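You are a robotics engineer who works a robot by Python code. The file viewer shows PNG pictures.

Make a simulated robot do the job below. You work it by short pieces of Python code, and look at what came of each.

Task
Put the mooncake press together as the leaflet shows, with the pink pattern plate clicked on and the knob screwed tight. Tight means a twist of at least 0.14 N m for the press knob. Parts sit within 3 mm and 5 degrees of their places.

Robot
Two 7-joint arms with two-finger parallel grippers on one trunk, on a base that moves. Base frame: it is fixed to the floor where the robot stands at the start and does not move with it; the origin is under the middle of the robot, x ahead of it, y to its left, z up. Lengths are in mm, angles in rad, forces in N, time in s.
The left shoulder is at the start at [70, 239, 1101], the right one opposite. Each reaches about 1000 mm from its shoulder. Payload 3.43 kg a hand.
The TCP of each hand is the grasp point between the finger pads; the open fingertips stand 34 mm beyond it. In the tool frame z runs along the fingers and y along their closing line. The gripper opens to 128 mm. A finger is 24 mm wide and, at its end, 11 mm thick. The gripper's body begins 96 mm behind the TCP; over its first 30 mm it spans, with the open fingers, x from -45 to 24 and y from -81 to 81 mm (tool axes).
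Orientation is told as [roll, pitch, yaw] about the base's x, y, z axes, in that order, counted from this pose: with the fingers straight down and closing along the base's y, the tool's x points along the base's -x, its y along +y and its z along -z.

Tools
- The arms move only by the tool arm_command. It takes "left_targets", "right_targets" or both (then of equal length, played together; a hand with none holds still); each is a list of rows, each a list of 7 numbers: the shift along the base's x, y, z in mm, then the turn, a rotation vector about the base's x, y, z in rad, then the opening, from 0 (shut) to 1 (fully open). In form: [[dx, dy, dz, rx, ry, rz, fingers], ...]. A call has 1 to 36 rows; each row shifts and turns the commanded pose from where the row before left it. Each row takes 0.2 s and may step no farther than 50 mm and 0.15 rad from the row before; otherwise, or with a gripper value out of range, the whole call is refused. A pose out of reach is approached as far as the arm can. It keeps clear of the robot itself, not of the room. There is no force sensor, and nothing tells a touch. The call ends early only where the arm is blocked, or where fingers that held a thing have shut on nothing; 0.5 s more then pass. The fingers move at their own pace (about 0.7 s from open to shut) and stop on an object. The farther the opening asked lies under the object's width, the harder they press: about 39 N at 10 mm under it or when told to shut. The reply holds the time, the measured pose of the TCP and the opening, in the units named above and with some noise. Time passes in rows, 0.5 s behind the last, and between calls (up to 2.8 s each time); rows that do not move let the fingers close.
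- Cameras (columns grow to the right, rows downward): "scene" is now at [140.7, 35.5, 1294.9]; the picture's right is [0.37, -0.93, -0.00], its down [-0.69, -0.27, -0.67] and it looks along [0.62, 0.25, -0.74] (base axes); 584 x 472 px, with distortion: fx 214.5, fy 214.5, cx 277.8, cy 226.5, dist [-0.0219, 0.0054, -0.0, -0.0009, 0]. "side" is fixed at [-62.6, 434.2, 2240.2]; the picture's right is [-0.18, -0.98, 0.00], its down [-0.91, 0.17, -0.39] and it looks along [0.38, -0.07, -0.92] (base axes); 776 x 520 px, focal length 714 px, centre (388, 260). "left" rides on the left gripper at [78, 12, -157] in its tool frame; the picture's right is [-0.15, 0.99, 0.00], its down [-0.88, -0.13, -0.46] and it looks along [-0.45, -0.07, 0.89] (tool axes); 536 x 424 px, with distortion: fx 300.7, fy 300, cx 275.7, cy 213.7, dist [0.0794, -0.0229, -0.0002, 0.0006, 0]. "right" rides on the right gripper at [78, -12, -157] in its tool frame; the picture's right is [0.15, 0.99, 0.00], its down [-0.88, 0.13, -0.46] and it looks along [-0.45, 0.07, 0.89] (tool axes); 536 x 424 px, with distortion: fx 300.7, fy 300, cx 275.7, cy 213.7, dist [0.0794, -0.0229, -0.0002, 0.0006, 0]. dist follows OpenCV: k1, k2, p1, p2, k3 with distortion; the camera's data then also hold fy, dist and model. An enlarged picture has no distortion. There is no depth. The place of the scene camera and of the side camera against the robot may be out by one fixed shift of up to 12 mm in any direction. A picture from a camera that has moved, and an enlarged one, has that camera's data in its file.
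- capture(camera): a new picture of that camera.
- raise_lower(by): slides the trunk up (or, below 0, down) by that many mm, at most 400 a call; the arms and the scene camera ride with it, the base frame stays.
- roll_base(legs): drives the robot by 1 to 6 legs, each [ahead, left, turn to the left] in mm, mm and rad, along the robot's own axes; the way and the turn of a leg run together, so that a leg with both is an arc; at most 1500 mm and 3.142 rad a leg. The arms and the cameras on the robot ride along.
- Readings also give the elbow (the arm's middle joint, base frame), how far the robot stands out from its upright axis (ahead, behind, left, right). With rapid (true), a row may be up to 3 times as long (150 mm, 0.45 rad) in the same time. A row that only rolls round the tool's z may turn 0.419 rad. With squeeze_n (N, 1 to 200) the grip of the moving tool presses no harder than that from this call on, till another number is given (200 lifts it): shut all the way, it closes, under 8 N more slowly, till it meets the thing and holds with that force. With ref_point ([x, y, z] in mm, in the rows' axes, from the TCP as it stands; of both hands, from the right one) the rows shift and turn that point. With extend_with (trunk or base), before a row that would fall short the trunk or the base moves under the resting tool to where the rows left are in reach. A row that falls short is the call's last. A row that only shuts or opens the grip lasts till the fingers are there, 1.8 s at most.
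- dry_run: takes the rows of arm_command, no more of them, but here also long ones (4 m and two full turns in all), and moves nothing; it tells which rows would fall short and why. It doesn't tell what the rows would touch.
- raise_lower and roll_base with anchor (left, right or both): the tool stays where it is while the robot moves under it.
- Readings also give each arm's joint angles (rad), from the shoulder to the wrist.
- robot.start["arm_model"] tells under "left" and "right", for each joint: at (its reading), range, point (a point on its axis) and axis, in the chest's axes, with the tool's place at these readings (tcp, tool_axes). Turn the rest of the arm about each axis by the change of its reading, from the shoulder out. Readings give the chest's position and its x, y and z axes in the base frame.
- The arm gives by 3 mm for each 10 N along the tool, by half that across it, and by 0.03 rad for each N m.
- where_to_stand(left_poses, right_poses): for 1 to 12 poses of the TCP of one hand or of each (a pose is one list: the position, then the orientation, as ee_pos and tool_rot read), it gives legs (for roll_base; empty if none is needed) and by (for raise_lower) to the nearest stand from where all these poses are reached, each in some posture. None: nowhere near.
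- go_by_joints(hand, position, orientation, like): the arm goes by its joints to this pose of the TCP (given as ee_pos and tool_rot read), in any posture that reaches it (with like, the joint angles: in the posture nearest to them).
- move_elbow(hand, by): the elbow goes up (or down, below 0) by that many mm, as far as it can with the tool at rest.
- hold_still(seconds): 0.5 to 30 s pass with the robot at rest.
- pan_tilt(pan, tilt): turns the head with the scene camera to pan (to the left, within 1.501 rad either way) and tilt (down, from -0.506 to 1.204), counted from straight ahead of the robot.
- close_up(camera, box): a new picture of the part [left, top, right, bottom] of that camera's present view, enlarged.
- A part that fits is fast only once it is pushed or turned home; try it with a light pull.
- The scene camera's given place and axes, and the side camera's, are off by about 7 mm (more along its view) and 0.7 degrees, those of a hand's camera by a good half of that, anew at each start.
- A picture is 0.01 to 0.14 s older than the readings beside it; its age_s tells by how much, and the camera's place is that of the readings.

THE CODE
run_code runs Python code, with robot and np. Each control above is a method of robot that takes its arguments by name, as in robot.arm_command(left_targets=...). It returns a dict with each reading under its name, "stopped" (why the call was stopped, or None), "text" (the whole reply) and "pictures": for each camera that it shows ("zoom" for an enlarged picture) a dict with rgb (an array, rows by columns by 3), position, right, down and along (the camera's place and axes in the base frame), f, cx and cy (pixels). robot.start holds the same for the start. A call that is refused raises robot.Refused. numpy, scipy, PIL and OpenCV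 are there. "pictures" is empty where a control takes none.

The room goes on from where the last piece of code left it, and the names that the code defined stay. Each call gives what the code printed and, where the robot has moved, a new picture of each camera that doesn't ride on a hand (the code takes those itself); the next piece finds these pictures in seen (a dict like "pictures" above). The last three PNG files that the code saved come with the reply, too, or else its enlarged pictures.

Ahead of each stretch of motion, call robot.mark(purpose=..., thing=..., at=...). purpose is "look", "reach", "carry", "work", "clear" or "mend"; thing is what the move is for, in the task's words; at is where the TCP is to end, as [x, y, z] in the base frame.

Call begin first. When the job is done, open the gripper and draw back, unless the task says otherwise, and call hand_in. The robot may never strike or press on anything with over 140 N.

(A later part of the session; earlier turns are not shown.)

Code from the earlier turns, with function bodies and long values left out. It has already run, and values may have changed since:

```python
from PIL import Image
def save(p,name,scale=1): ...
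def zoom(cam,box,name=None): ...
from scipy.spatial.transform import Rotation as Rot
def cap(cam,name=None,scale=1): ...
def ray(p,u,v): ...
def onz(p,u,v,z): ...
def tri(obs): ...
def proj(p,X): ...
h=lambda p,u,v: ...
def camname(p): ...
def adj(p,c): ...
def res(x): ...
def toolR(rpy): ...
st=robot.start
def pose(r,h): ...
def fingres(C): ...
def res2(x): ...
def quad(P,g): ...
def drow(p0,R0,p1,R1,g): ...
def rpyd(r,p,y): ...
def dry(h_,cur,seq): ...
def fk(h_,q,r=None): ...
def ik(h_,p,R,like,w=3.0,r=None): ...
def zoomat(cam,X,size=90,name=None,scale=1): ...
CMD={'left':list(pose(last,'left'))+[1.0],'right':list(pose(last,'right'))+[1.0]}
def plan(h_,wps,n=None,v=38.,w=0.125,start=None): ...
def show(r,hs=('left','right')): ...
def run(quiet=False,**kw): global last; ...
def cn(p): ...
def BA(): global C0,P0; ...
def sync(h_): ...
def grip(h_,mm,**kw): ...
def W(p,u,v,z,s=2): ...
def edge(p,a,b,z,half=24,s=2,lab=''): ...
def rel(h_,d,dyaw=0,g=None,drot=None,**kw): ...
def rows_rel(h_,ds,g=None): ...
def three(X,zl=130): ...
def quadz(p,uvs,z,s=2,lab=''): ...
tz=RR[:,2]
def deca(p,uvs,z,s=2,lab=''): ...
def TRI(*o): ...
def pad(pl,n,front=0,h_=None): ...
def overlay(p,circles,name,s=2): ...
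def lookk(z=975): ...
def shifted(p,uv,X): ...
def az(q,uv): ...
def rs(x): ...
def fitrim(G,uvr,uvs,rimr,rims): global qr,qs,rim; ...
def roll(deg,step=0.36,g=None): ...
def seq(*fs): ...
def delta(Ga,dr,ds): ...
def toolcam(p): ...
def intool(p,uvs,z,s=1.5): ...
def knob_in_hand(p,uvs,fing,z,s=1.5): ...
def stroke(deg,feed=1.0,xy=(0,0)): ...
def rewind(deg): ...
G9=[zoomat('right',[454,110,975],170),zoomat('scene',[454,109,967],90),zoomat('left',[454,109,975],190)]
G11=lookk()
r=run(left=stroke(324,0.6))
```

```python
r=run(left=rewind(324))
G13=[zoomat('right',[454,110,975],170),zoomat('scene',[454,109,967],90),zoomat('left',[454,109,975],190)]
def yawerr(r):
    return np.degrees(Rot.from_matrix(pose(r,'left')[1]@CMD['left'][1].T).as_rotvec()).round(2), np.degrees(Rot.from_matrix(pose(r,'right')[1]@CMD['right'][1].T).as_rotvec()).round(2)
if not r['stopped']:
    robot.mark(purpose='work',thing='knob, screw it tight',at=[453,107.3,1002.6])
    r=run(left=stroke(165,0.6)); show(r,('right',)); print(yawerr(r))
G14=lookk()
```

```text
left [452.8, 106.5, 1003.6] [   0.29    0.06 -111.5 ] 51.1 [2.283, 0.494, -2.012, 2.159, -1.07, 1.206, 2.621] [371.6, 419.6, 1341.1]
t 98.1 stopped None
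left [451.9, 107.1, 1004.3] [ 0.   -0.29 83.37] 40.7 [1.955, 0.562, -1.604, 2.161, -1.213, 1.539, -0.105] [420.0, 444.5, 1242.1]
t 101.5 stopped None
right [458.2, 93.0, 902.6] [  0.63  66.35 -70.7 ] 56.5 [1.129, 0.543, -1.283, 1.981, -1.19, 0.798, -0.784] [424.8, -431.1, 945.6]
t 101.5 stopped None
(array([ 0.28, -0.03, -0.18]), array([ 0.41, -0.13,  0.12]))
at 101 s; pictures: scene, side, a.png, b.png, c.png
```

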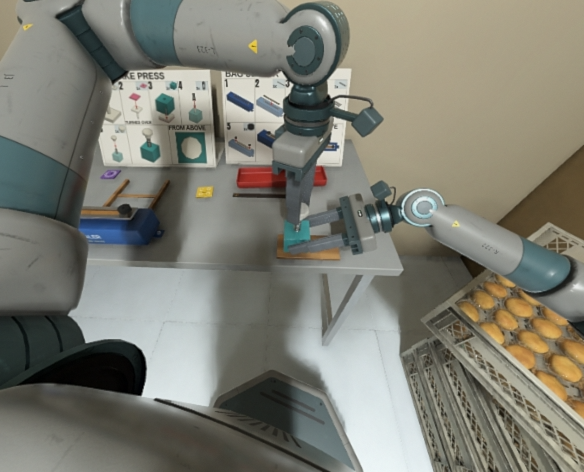

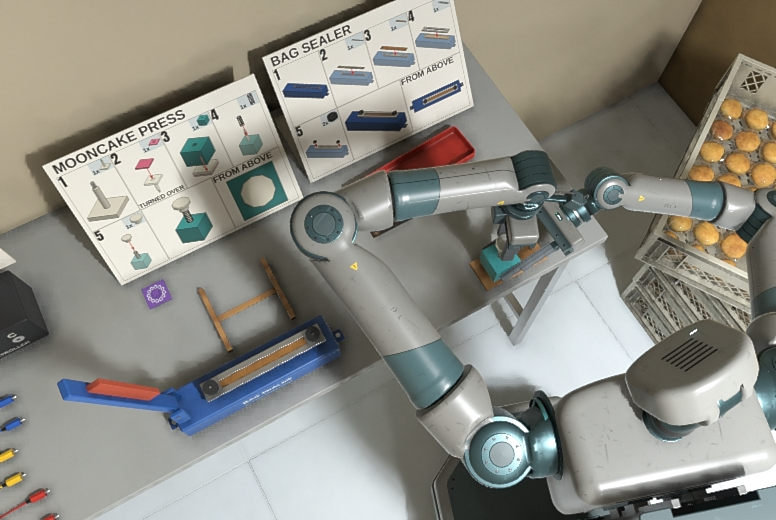

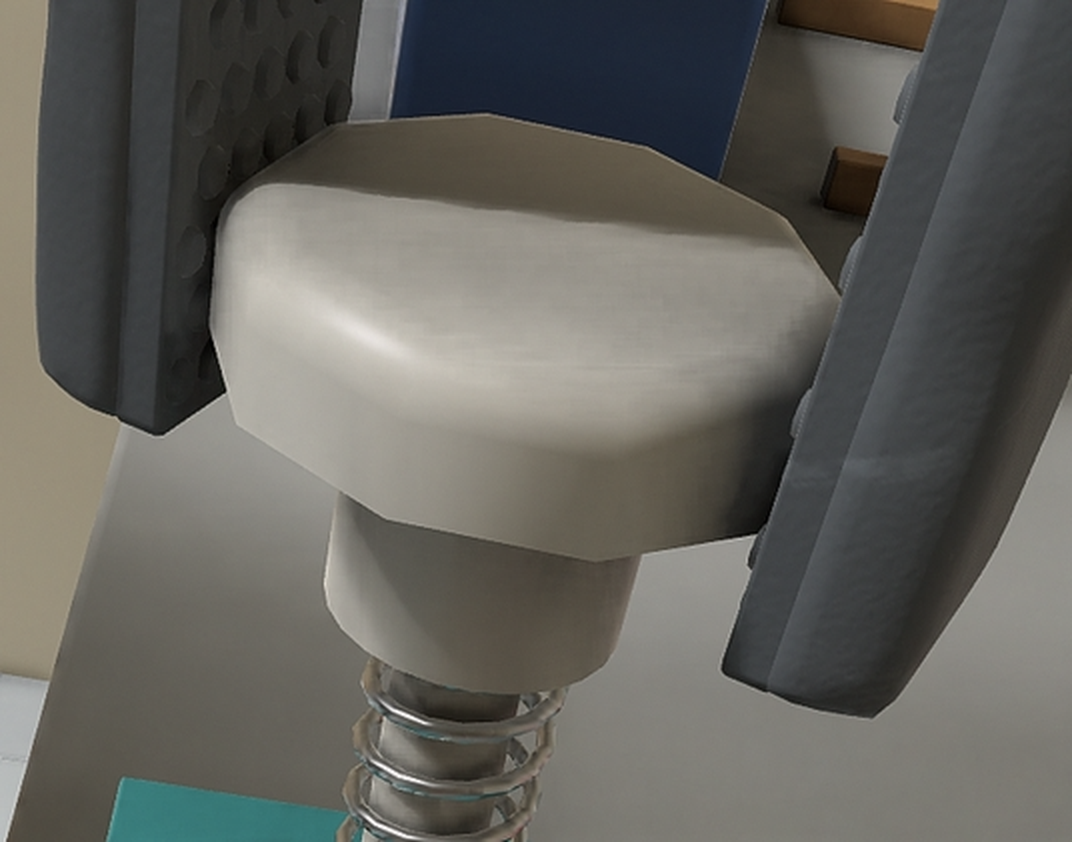

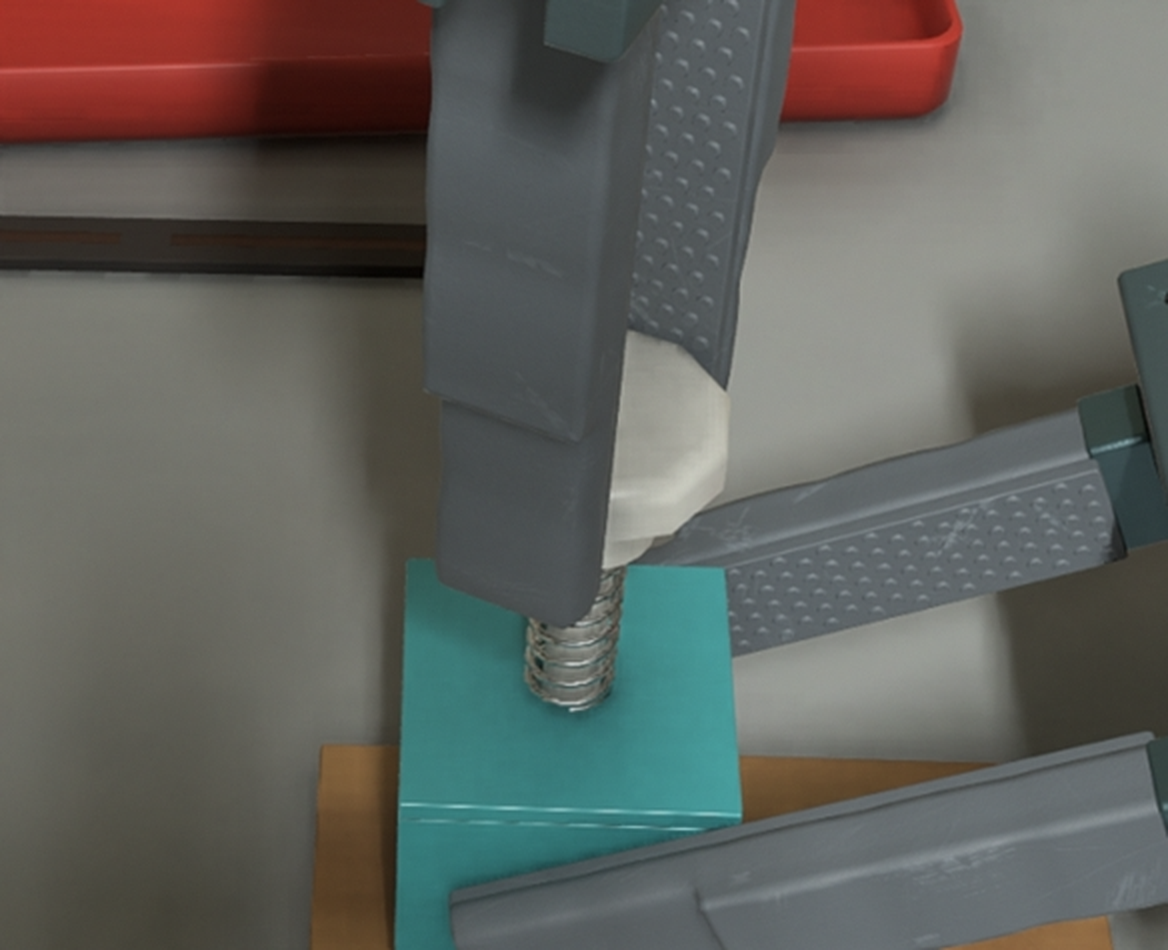

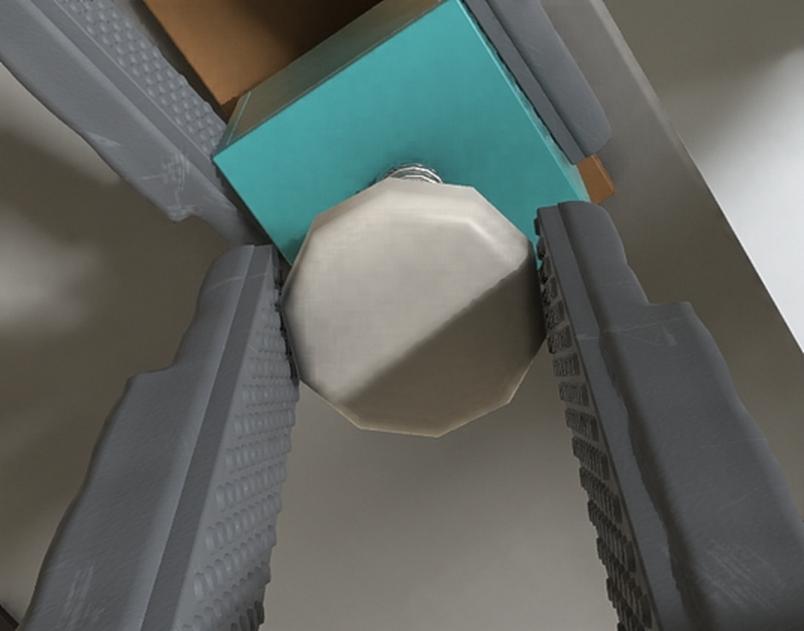

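```python
r=run(left=roll(55,0.25)); show(r,('right',)); print(yawerr(r))
G15=lookk()
```

```text
left [452.4, 107.0, 1003.8] [ 0.23  0.23 28.71] 41.0 [1.857, 0.56, -1.492, 2.155, -1.239, 1.63, -1.031] [430.6, 445.2, 1212.7]
t 103.1 stopped None
right [458.6, 93.5, 902.3] [  0.23  66.29 -71.51] 56.5 [1.129, 0.543, -1.286, 1.979, -1.194, 0.794, -0.78] [422.7, -431.2, 945.2]
t 103.1 stopped None
(array([0.09, 0.31, 0.16]), array([ 0.31,  0.  , -0.31]))
at 103 s; pictures: scene, side, a.png, b.png, c.png
```

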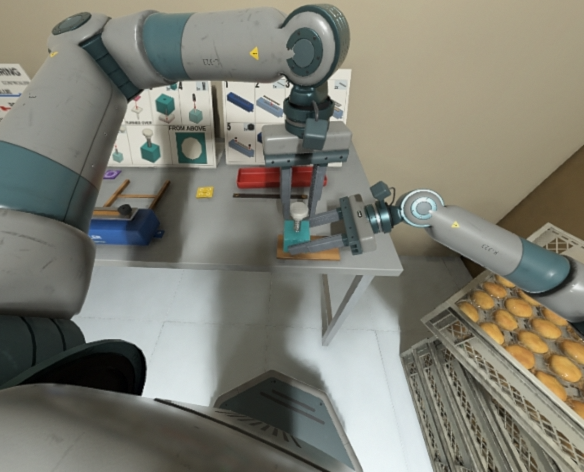

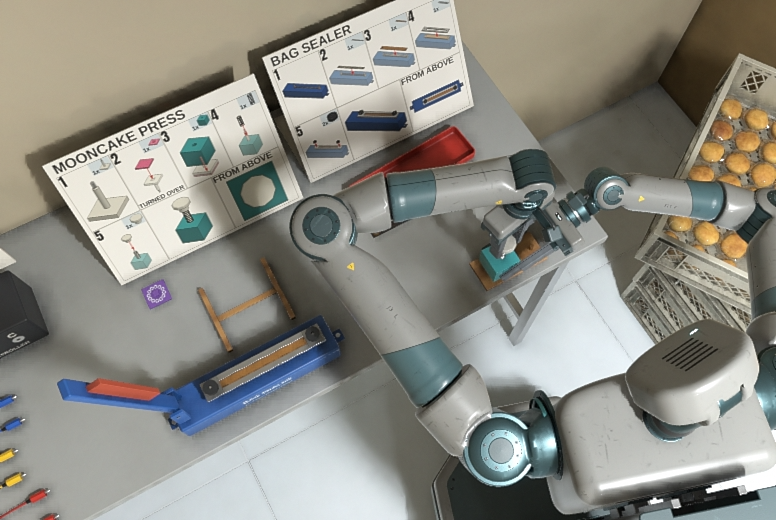

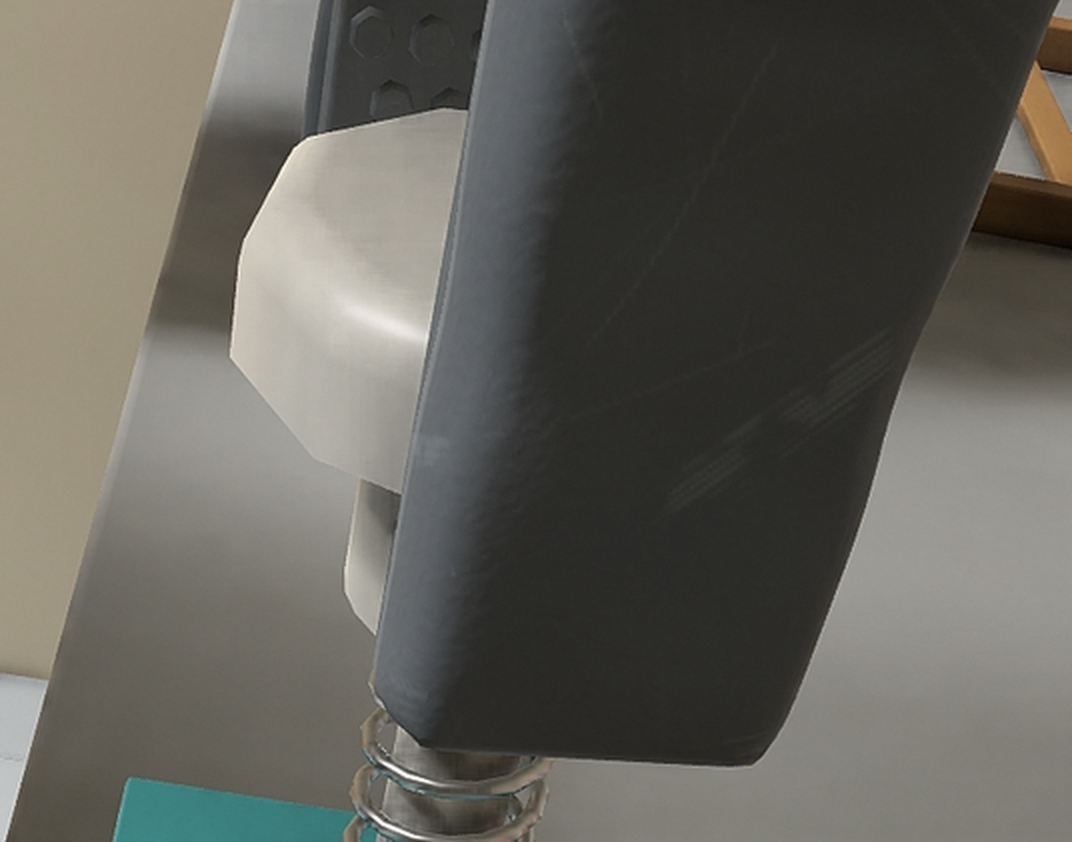

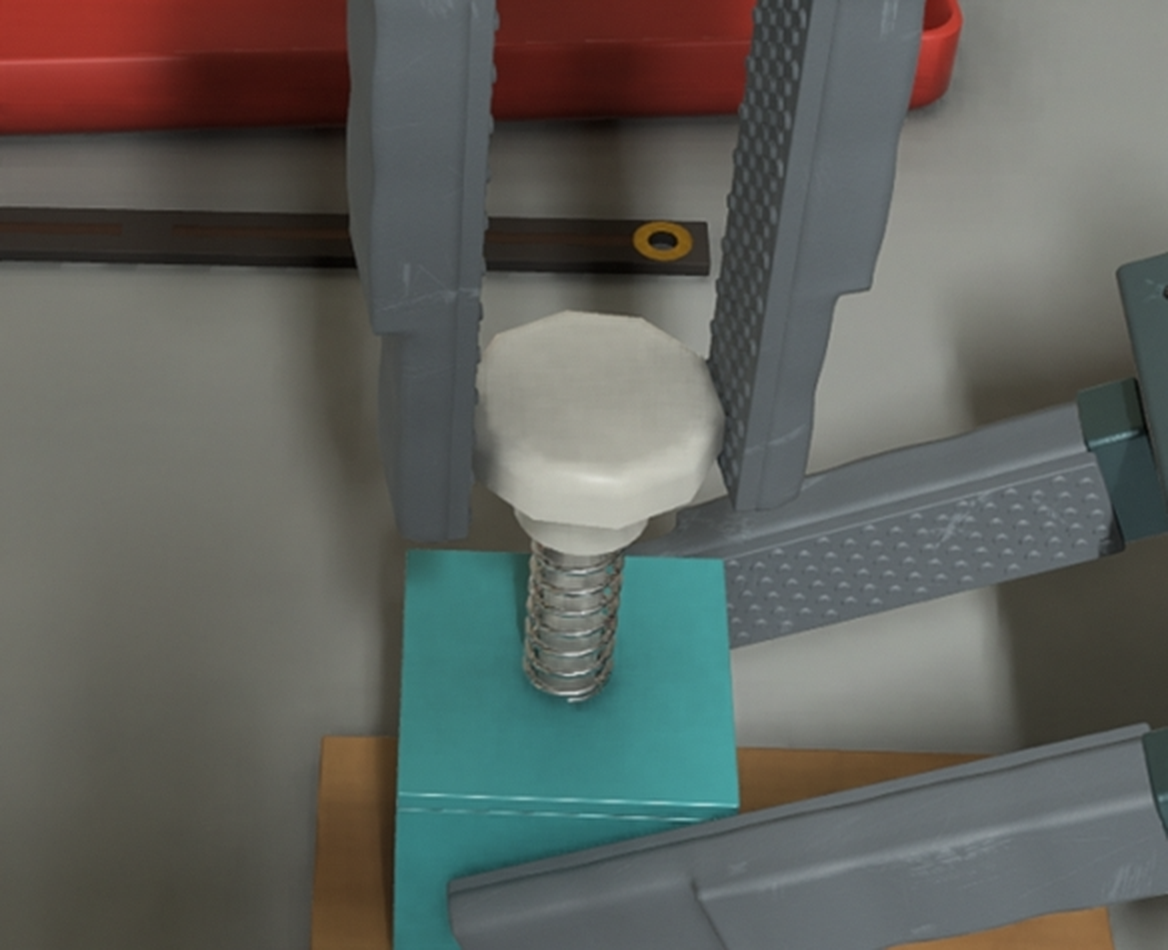

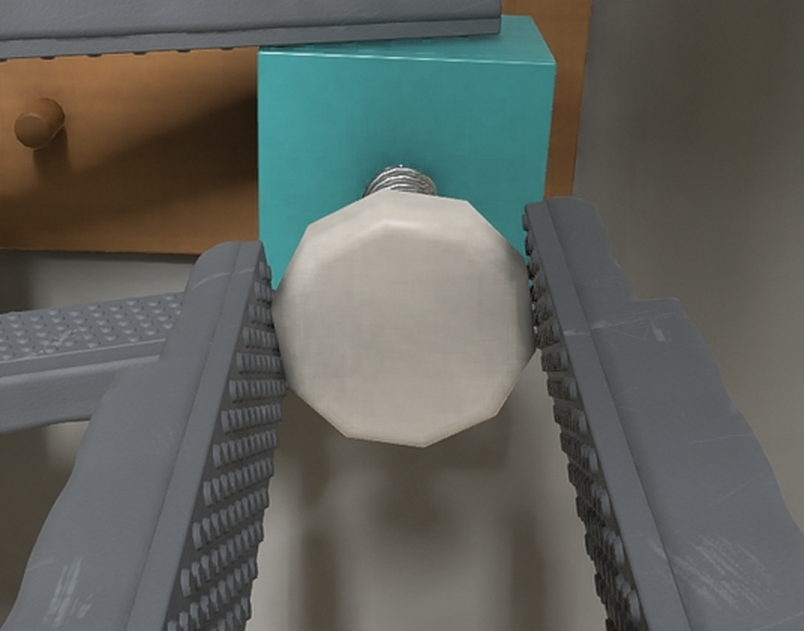

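```python
knob_in_hand(G14[2],[(387,177),(474,187),(535,243),(547,332),(511,402),(437,437),(358,428),(300,382),(282,308),(313,220)],[(274,244),(537,208)],25.6)
knob_in_hand(G15[2],[(381,189),(467,201),(527,258),(538,346),(498,415),(424,448),(345,438),(289,390),(272,315),(306,229)],[(261,240),(526,205)],25.6)
r=run(left=rows_rel('left',[[0,0,0,0,0,-np.radians(3)]]*4)); show(r,('right',)); print(yawerr(r))
G16=lookk()
```

```text
knob off axis [ 0.03 -0.15] turn -3.6
knob off axis [-2.52 -0.15] turn -2.1
left [452.3, 106.8, 1004.1] [ 0.17  0.29 16.56] 40.6 [1.848, 0.56, -1.477, 2.154, -1.241, 1.641, -1.239] [428.6, 445.0, 1207.0]
t 104.4 stopped None
right [458.6, 93.3, 902.5] [  0.11  66.29 -71.56] 56.5 [1.131, 0.545, -1.285, 1.983, -1.194, 0.792, -0.777] [423.6, -428.9, 947.7]
t 104.4 stopped None
(array([0.08, 0.32, 0.02]), array([ 0.29,  0.05, -0.27]))
at 104 s; pictures: scene, side, a.png, b.png, c.png
```

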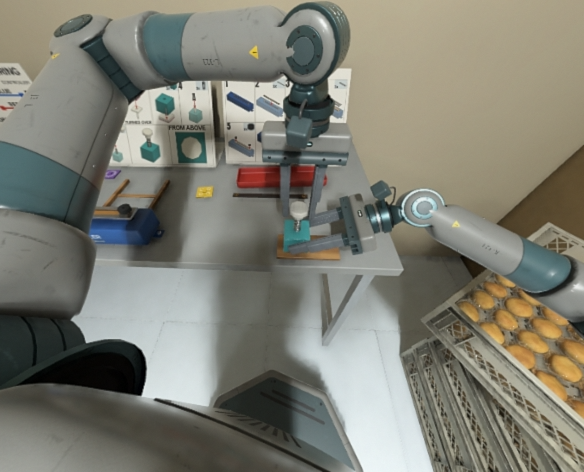

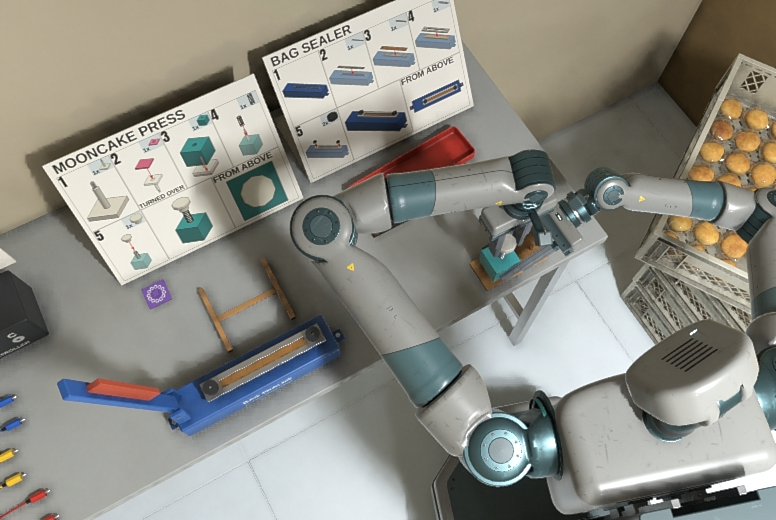

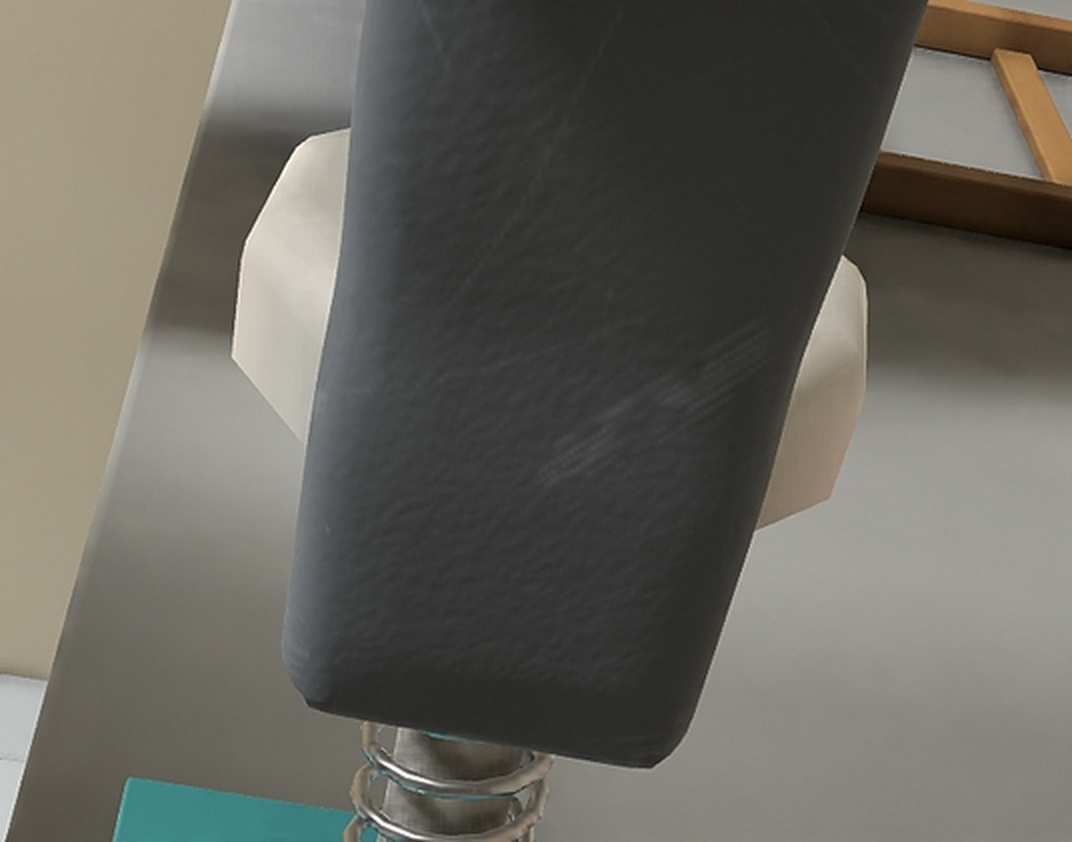

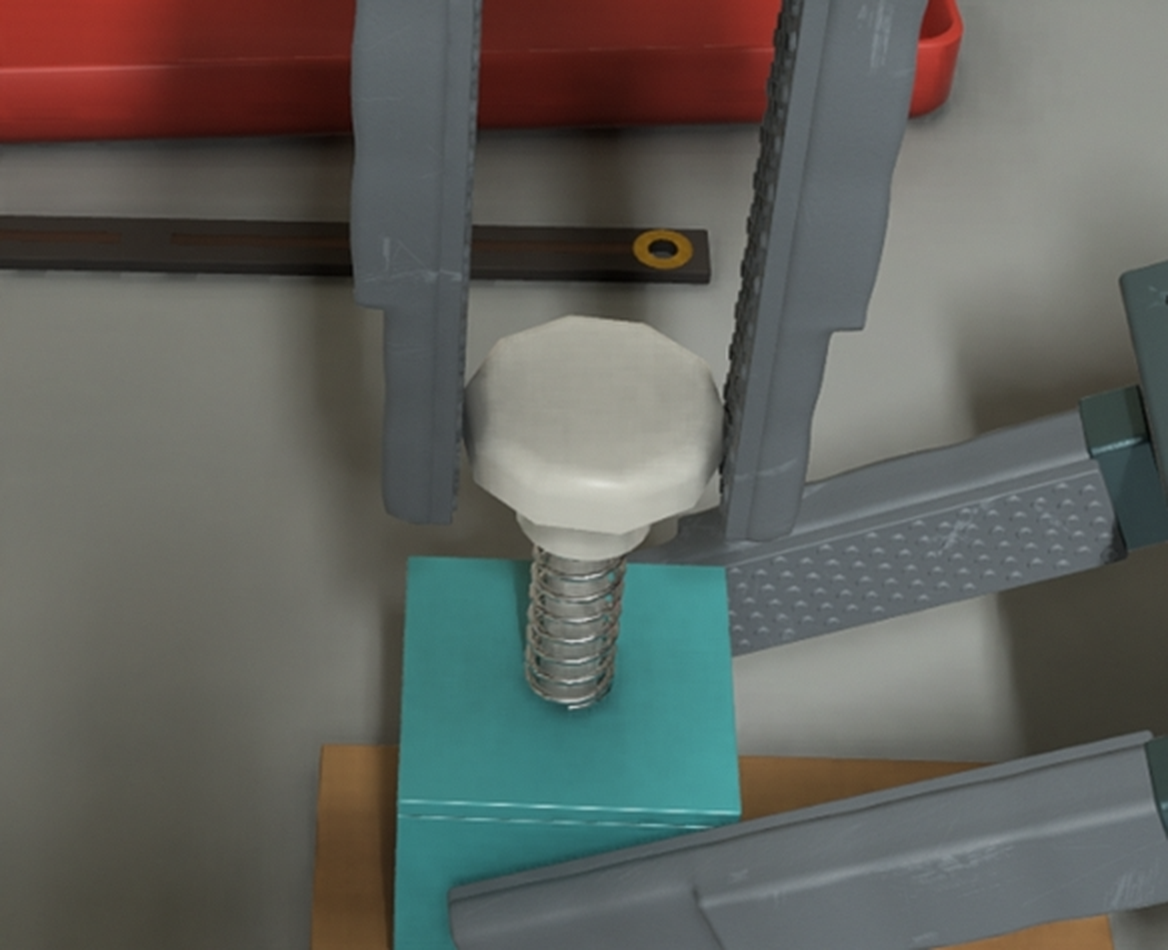

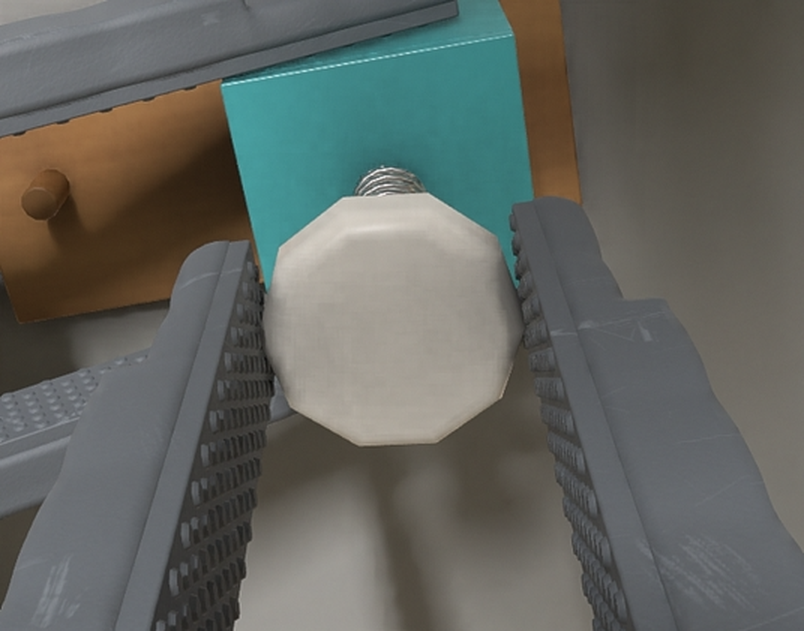

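```python
F16=cap('right')
r=run(left=rows_rel('left',[[0,0,0]]+[[0,0,0,0,0,-np.radians(3.5)]]*5),squeeze_n=20); show(r,('right',)); print(yawerr(r))
G17=lookk(); F17=cap('right')
```

```text
left [452.8, 107.3, 1003.6] [ 0.11  0.29 -0.23] 40.5 [1.815, 0.559, -1.436, 2.155, -1.253, 1.674, -1.522] [436.5, 444.1, 1197.3]
t 106.1 stopped None
right [458.7, 93.3, 902.4] [  0.46  66.12 -71.79] 56.5 [1.133, 0.546, -1.29, 1.988, -1.204, 0.785, -0.764] [420.3, -431.4, 949.2]
t 106.1 stopped None
(array([0.12, 0.29, 0.73]), array([ 0.17, -0.14, -0.81]))
at 106 s; pictures: scene, side, a.png, b.png, c.png
```

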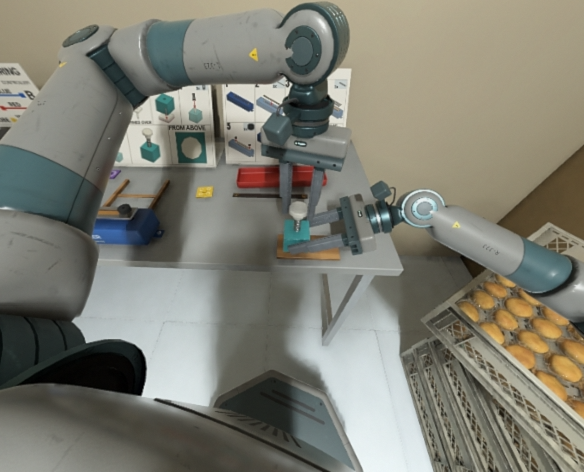

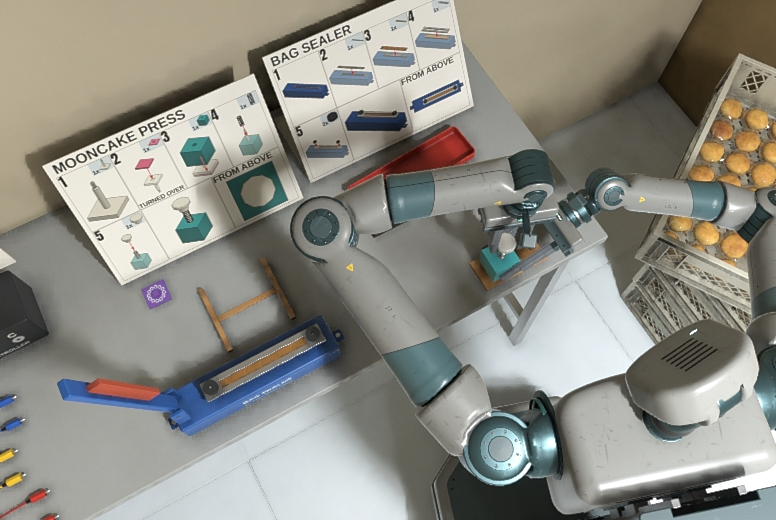

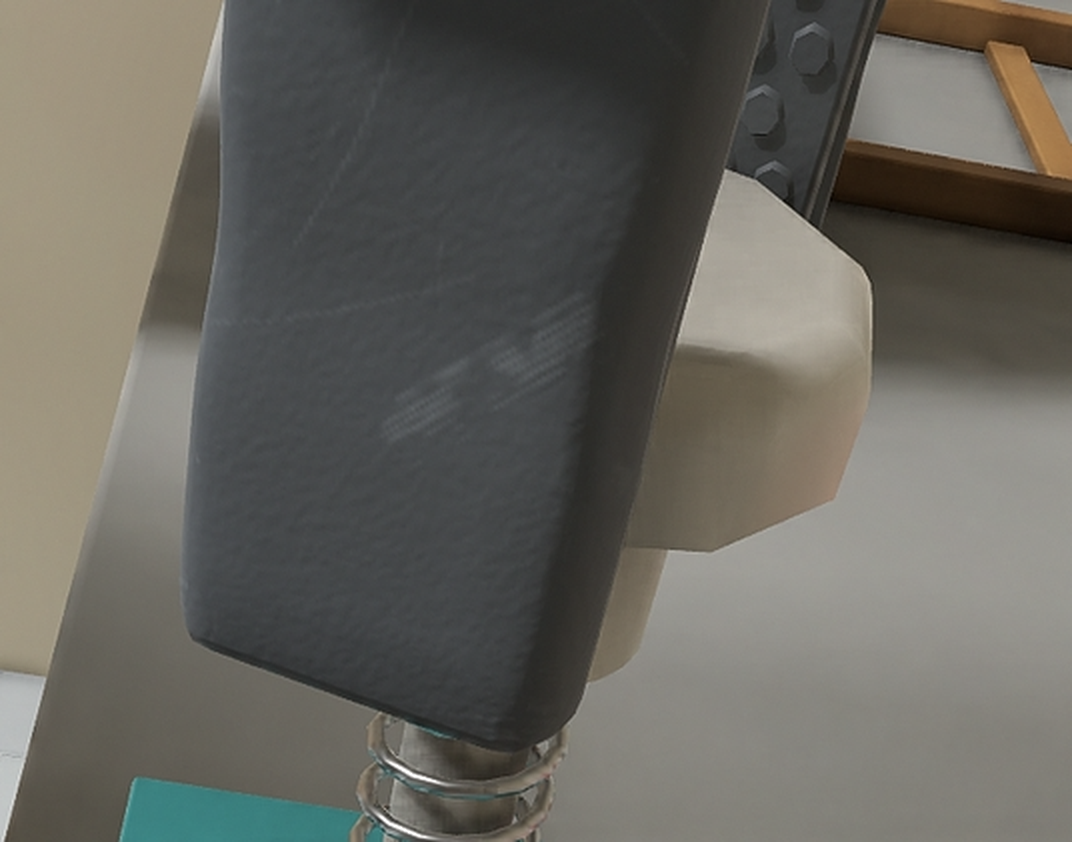

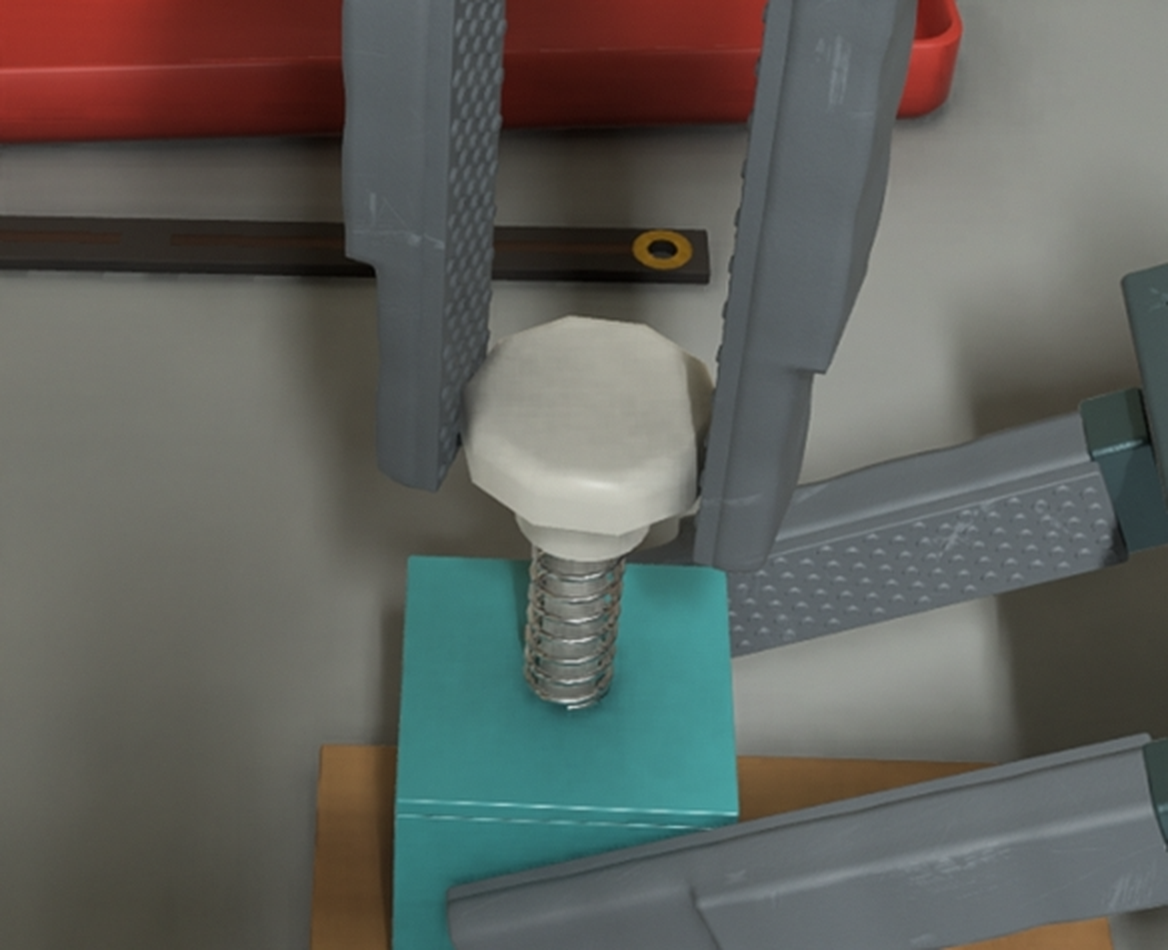

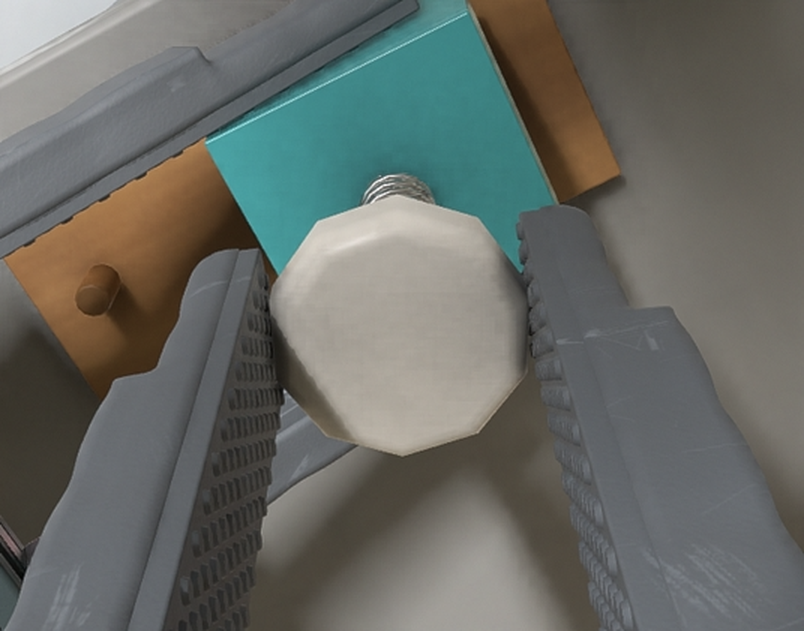

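```python
pL,RL,_=CMD['left']; pR,Rr,_=CMD['right']
robot.mark(purpose='clear',thing='mooncake press',at=[float(v) for v in pL+[0,35,95]])
r=run(left=rows_rel('left',[[0,0,0]],g=66),quiet=True)
print(yawerr(r))
pl_=plan('left',[(pL+[0,0,40],RL,90),(pL+[0,35,95],RL,128)],n=8)
o=rows_rel('right',[[0,0,0]]*3,g=84)
rw,end=plan('right',[(pR-85*tz,Rr,128)],n=5,start=o[1])
r=run(left=pl_,right=(o[0]+rw,end))
H=[zoomat('right',[454,109,925],230,'a.png',2),zoomat('scene',[454,109,925],100,'b.png',2),zoomat('left',[454,109,950],150,'c.png',1.5)]
```

```text
(array([ 0.17,  0.11, -0.07]), array([ 0.21, -0.07,  0.21]))
left [453.9, 141.9, 1097.9] [-0.06  0.11 -1.2 ] 127.6 [1.983, 0.623, -1.384, 2.054, -1.066, 1.775, -1.651] [400.4, 467.1, 1253.0]
right [483.5, 19.5, 935.1] [  1.03  65.83 -70.3 ] 127.4 [1.157, 0.679, -1.192, 1.969, -1.021, 0.927, -0.897] [399.4, -482.9, 968.4]
t 108.9 stopped None
at 109 s; pictures: scene, side, a.png, b.png, c.png
```

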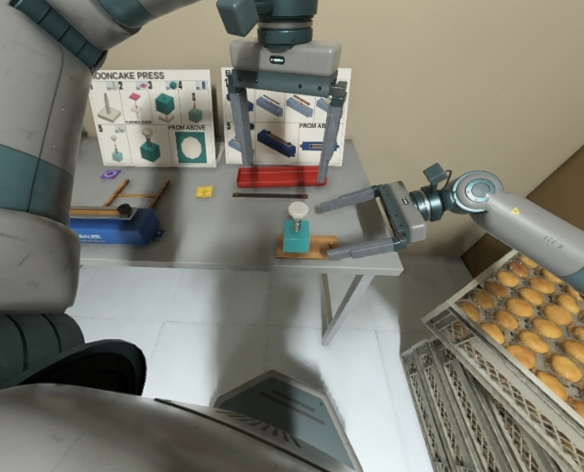

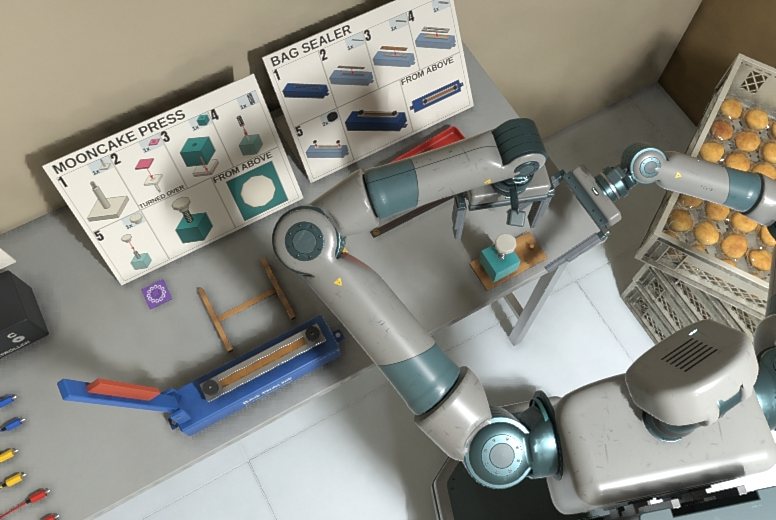

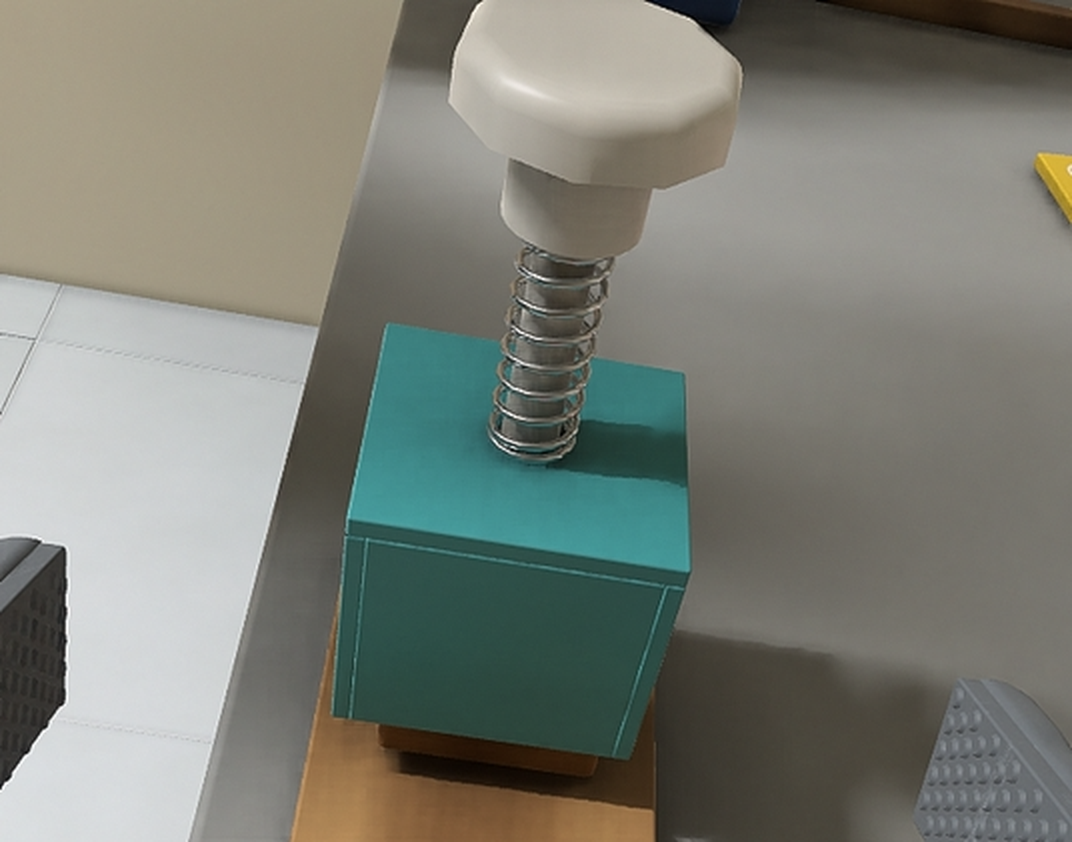

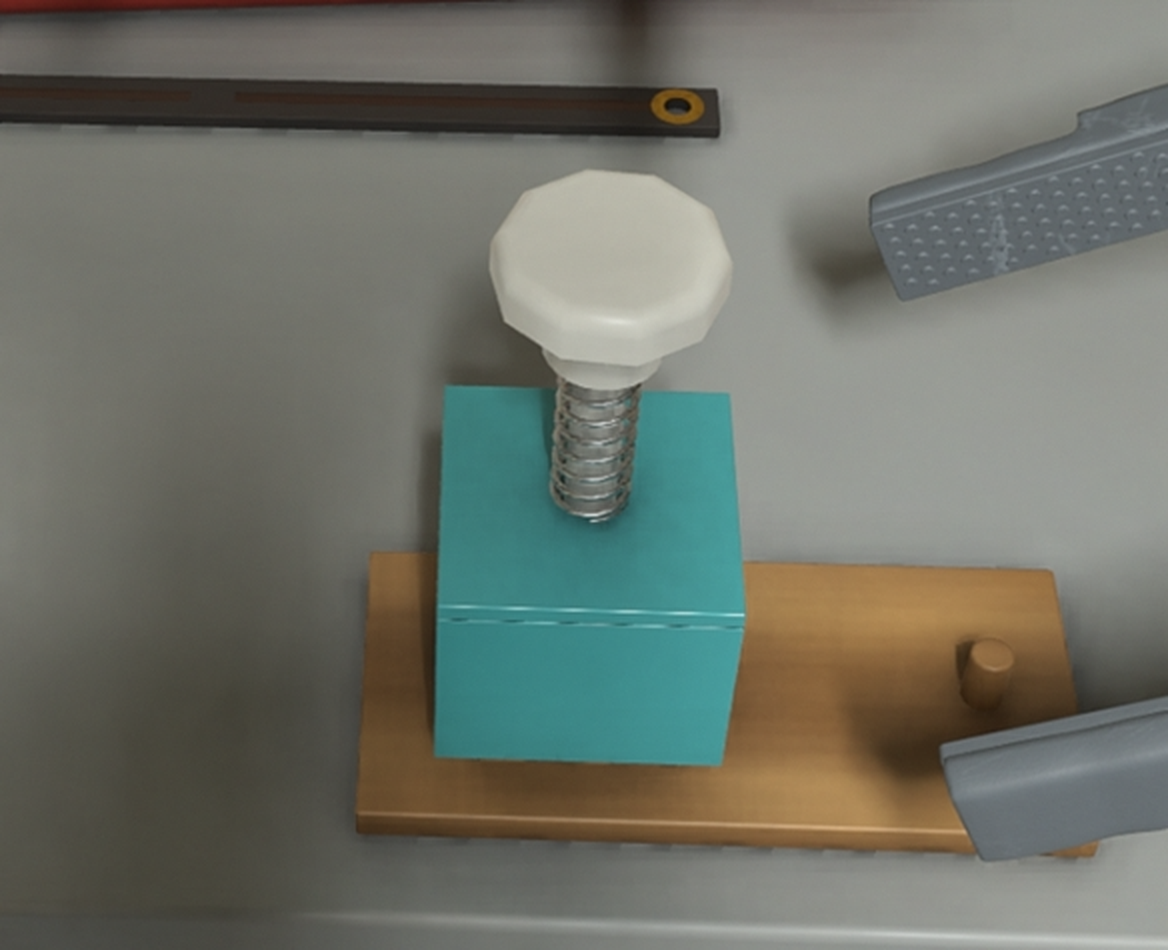

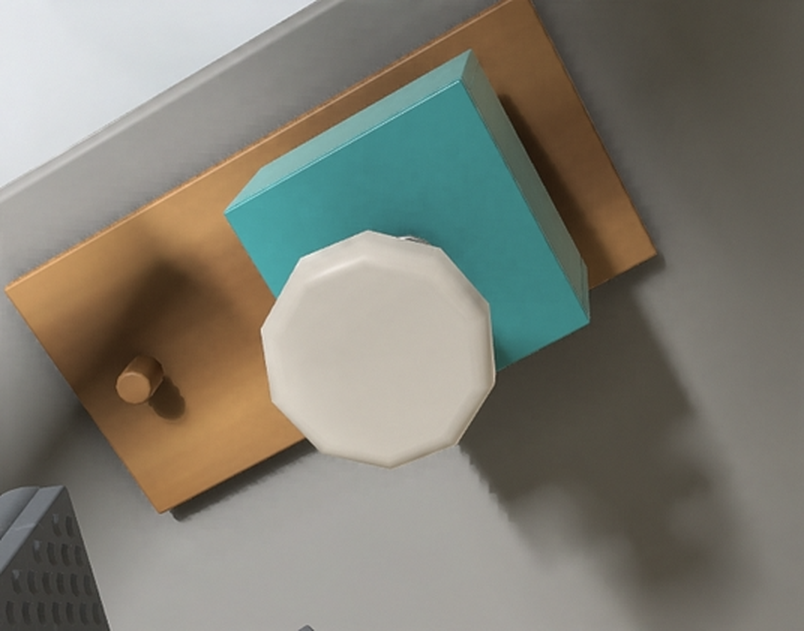

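```python
print('sleeve top corner',TRI((H[0],346,519,2),(H[1],745,612,2),(H[2],224,214,1.5)))
print('sleeve rim corner',TRI((H[0],332,715,2),(H[1],722,767,2),(H[2],262,168,1.5)))
now=cap('side'); Image.fromarray(np.vstack([st['pictures']['side']['rgb'][110:450,0:620],now['rgb'][110:450,0:620]]).astype(np.uint8)).resize((930,1020),Image.LANCZOS).save('a.png')
zoom('side',[150,270,370,440],'b.png')
```

```text
sleeve top corner (array([435.752,  72.685, 919.58 ]), [0.4, 0.2, 0.5])
sleeve rim corner (array([435.262,  72.723, 872.439]), [1.1, 0.7, 0.4])
at 109 s; pictures: a.png, b.png
```

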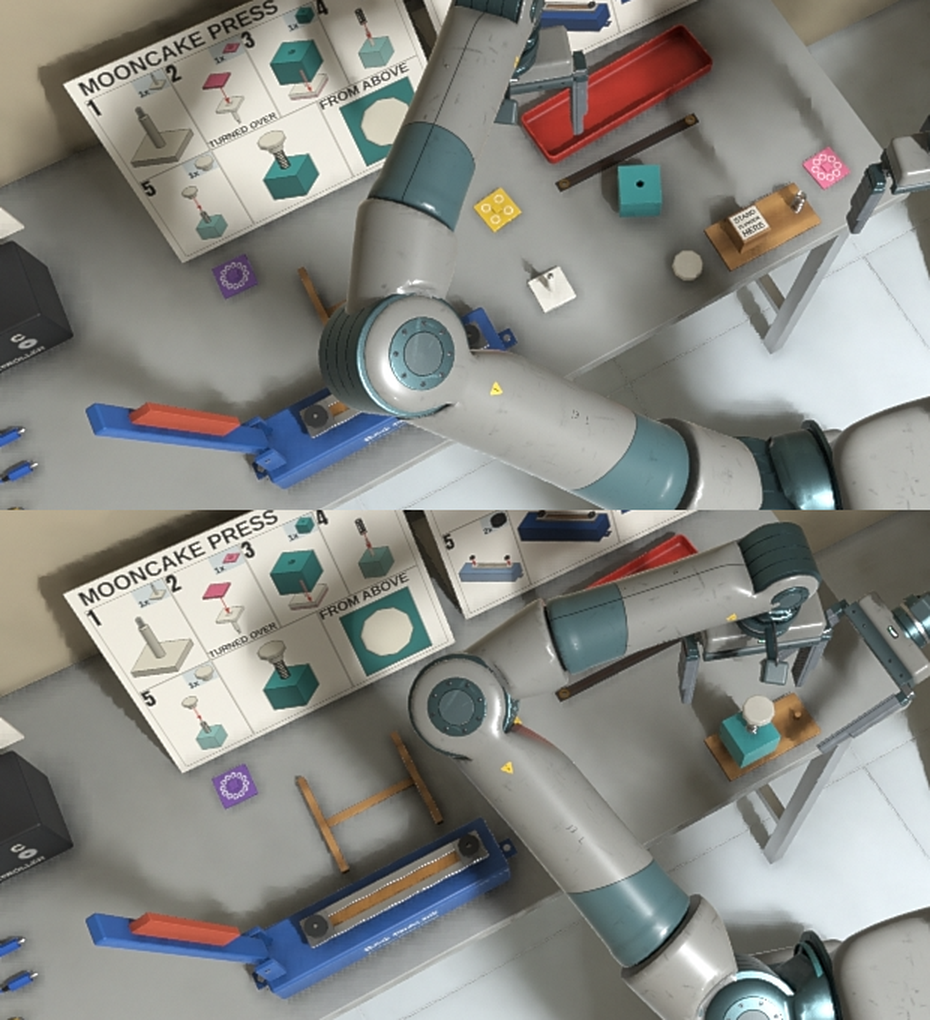

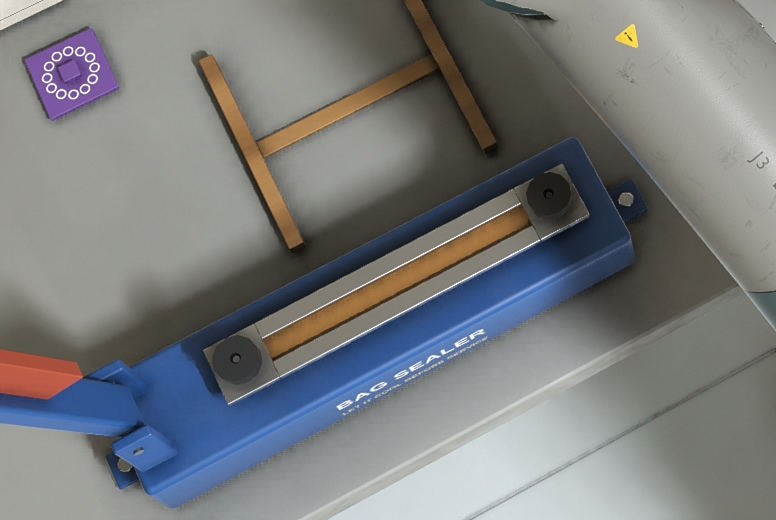

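Request:
hand_in()

```text
Handed in.
```

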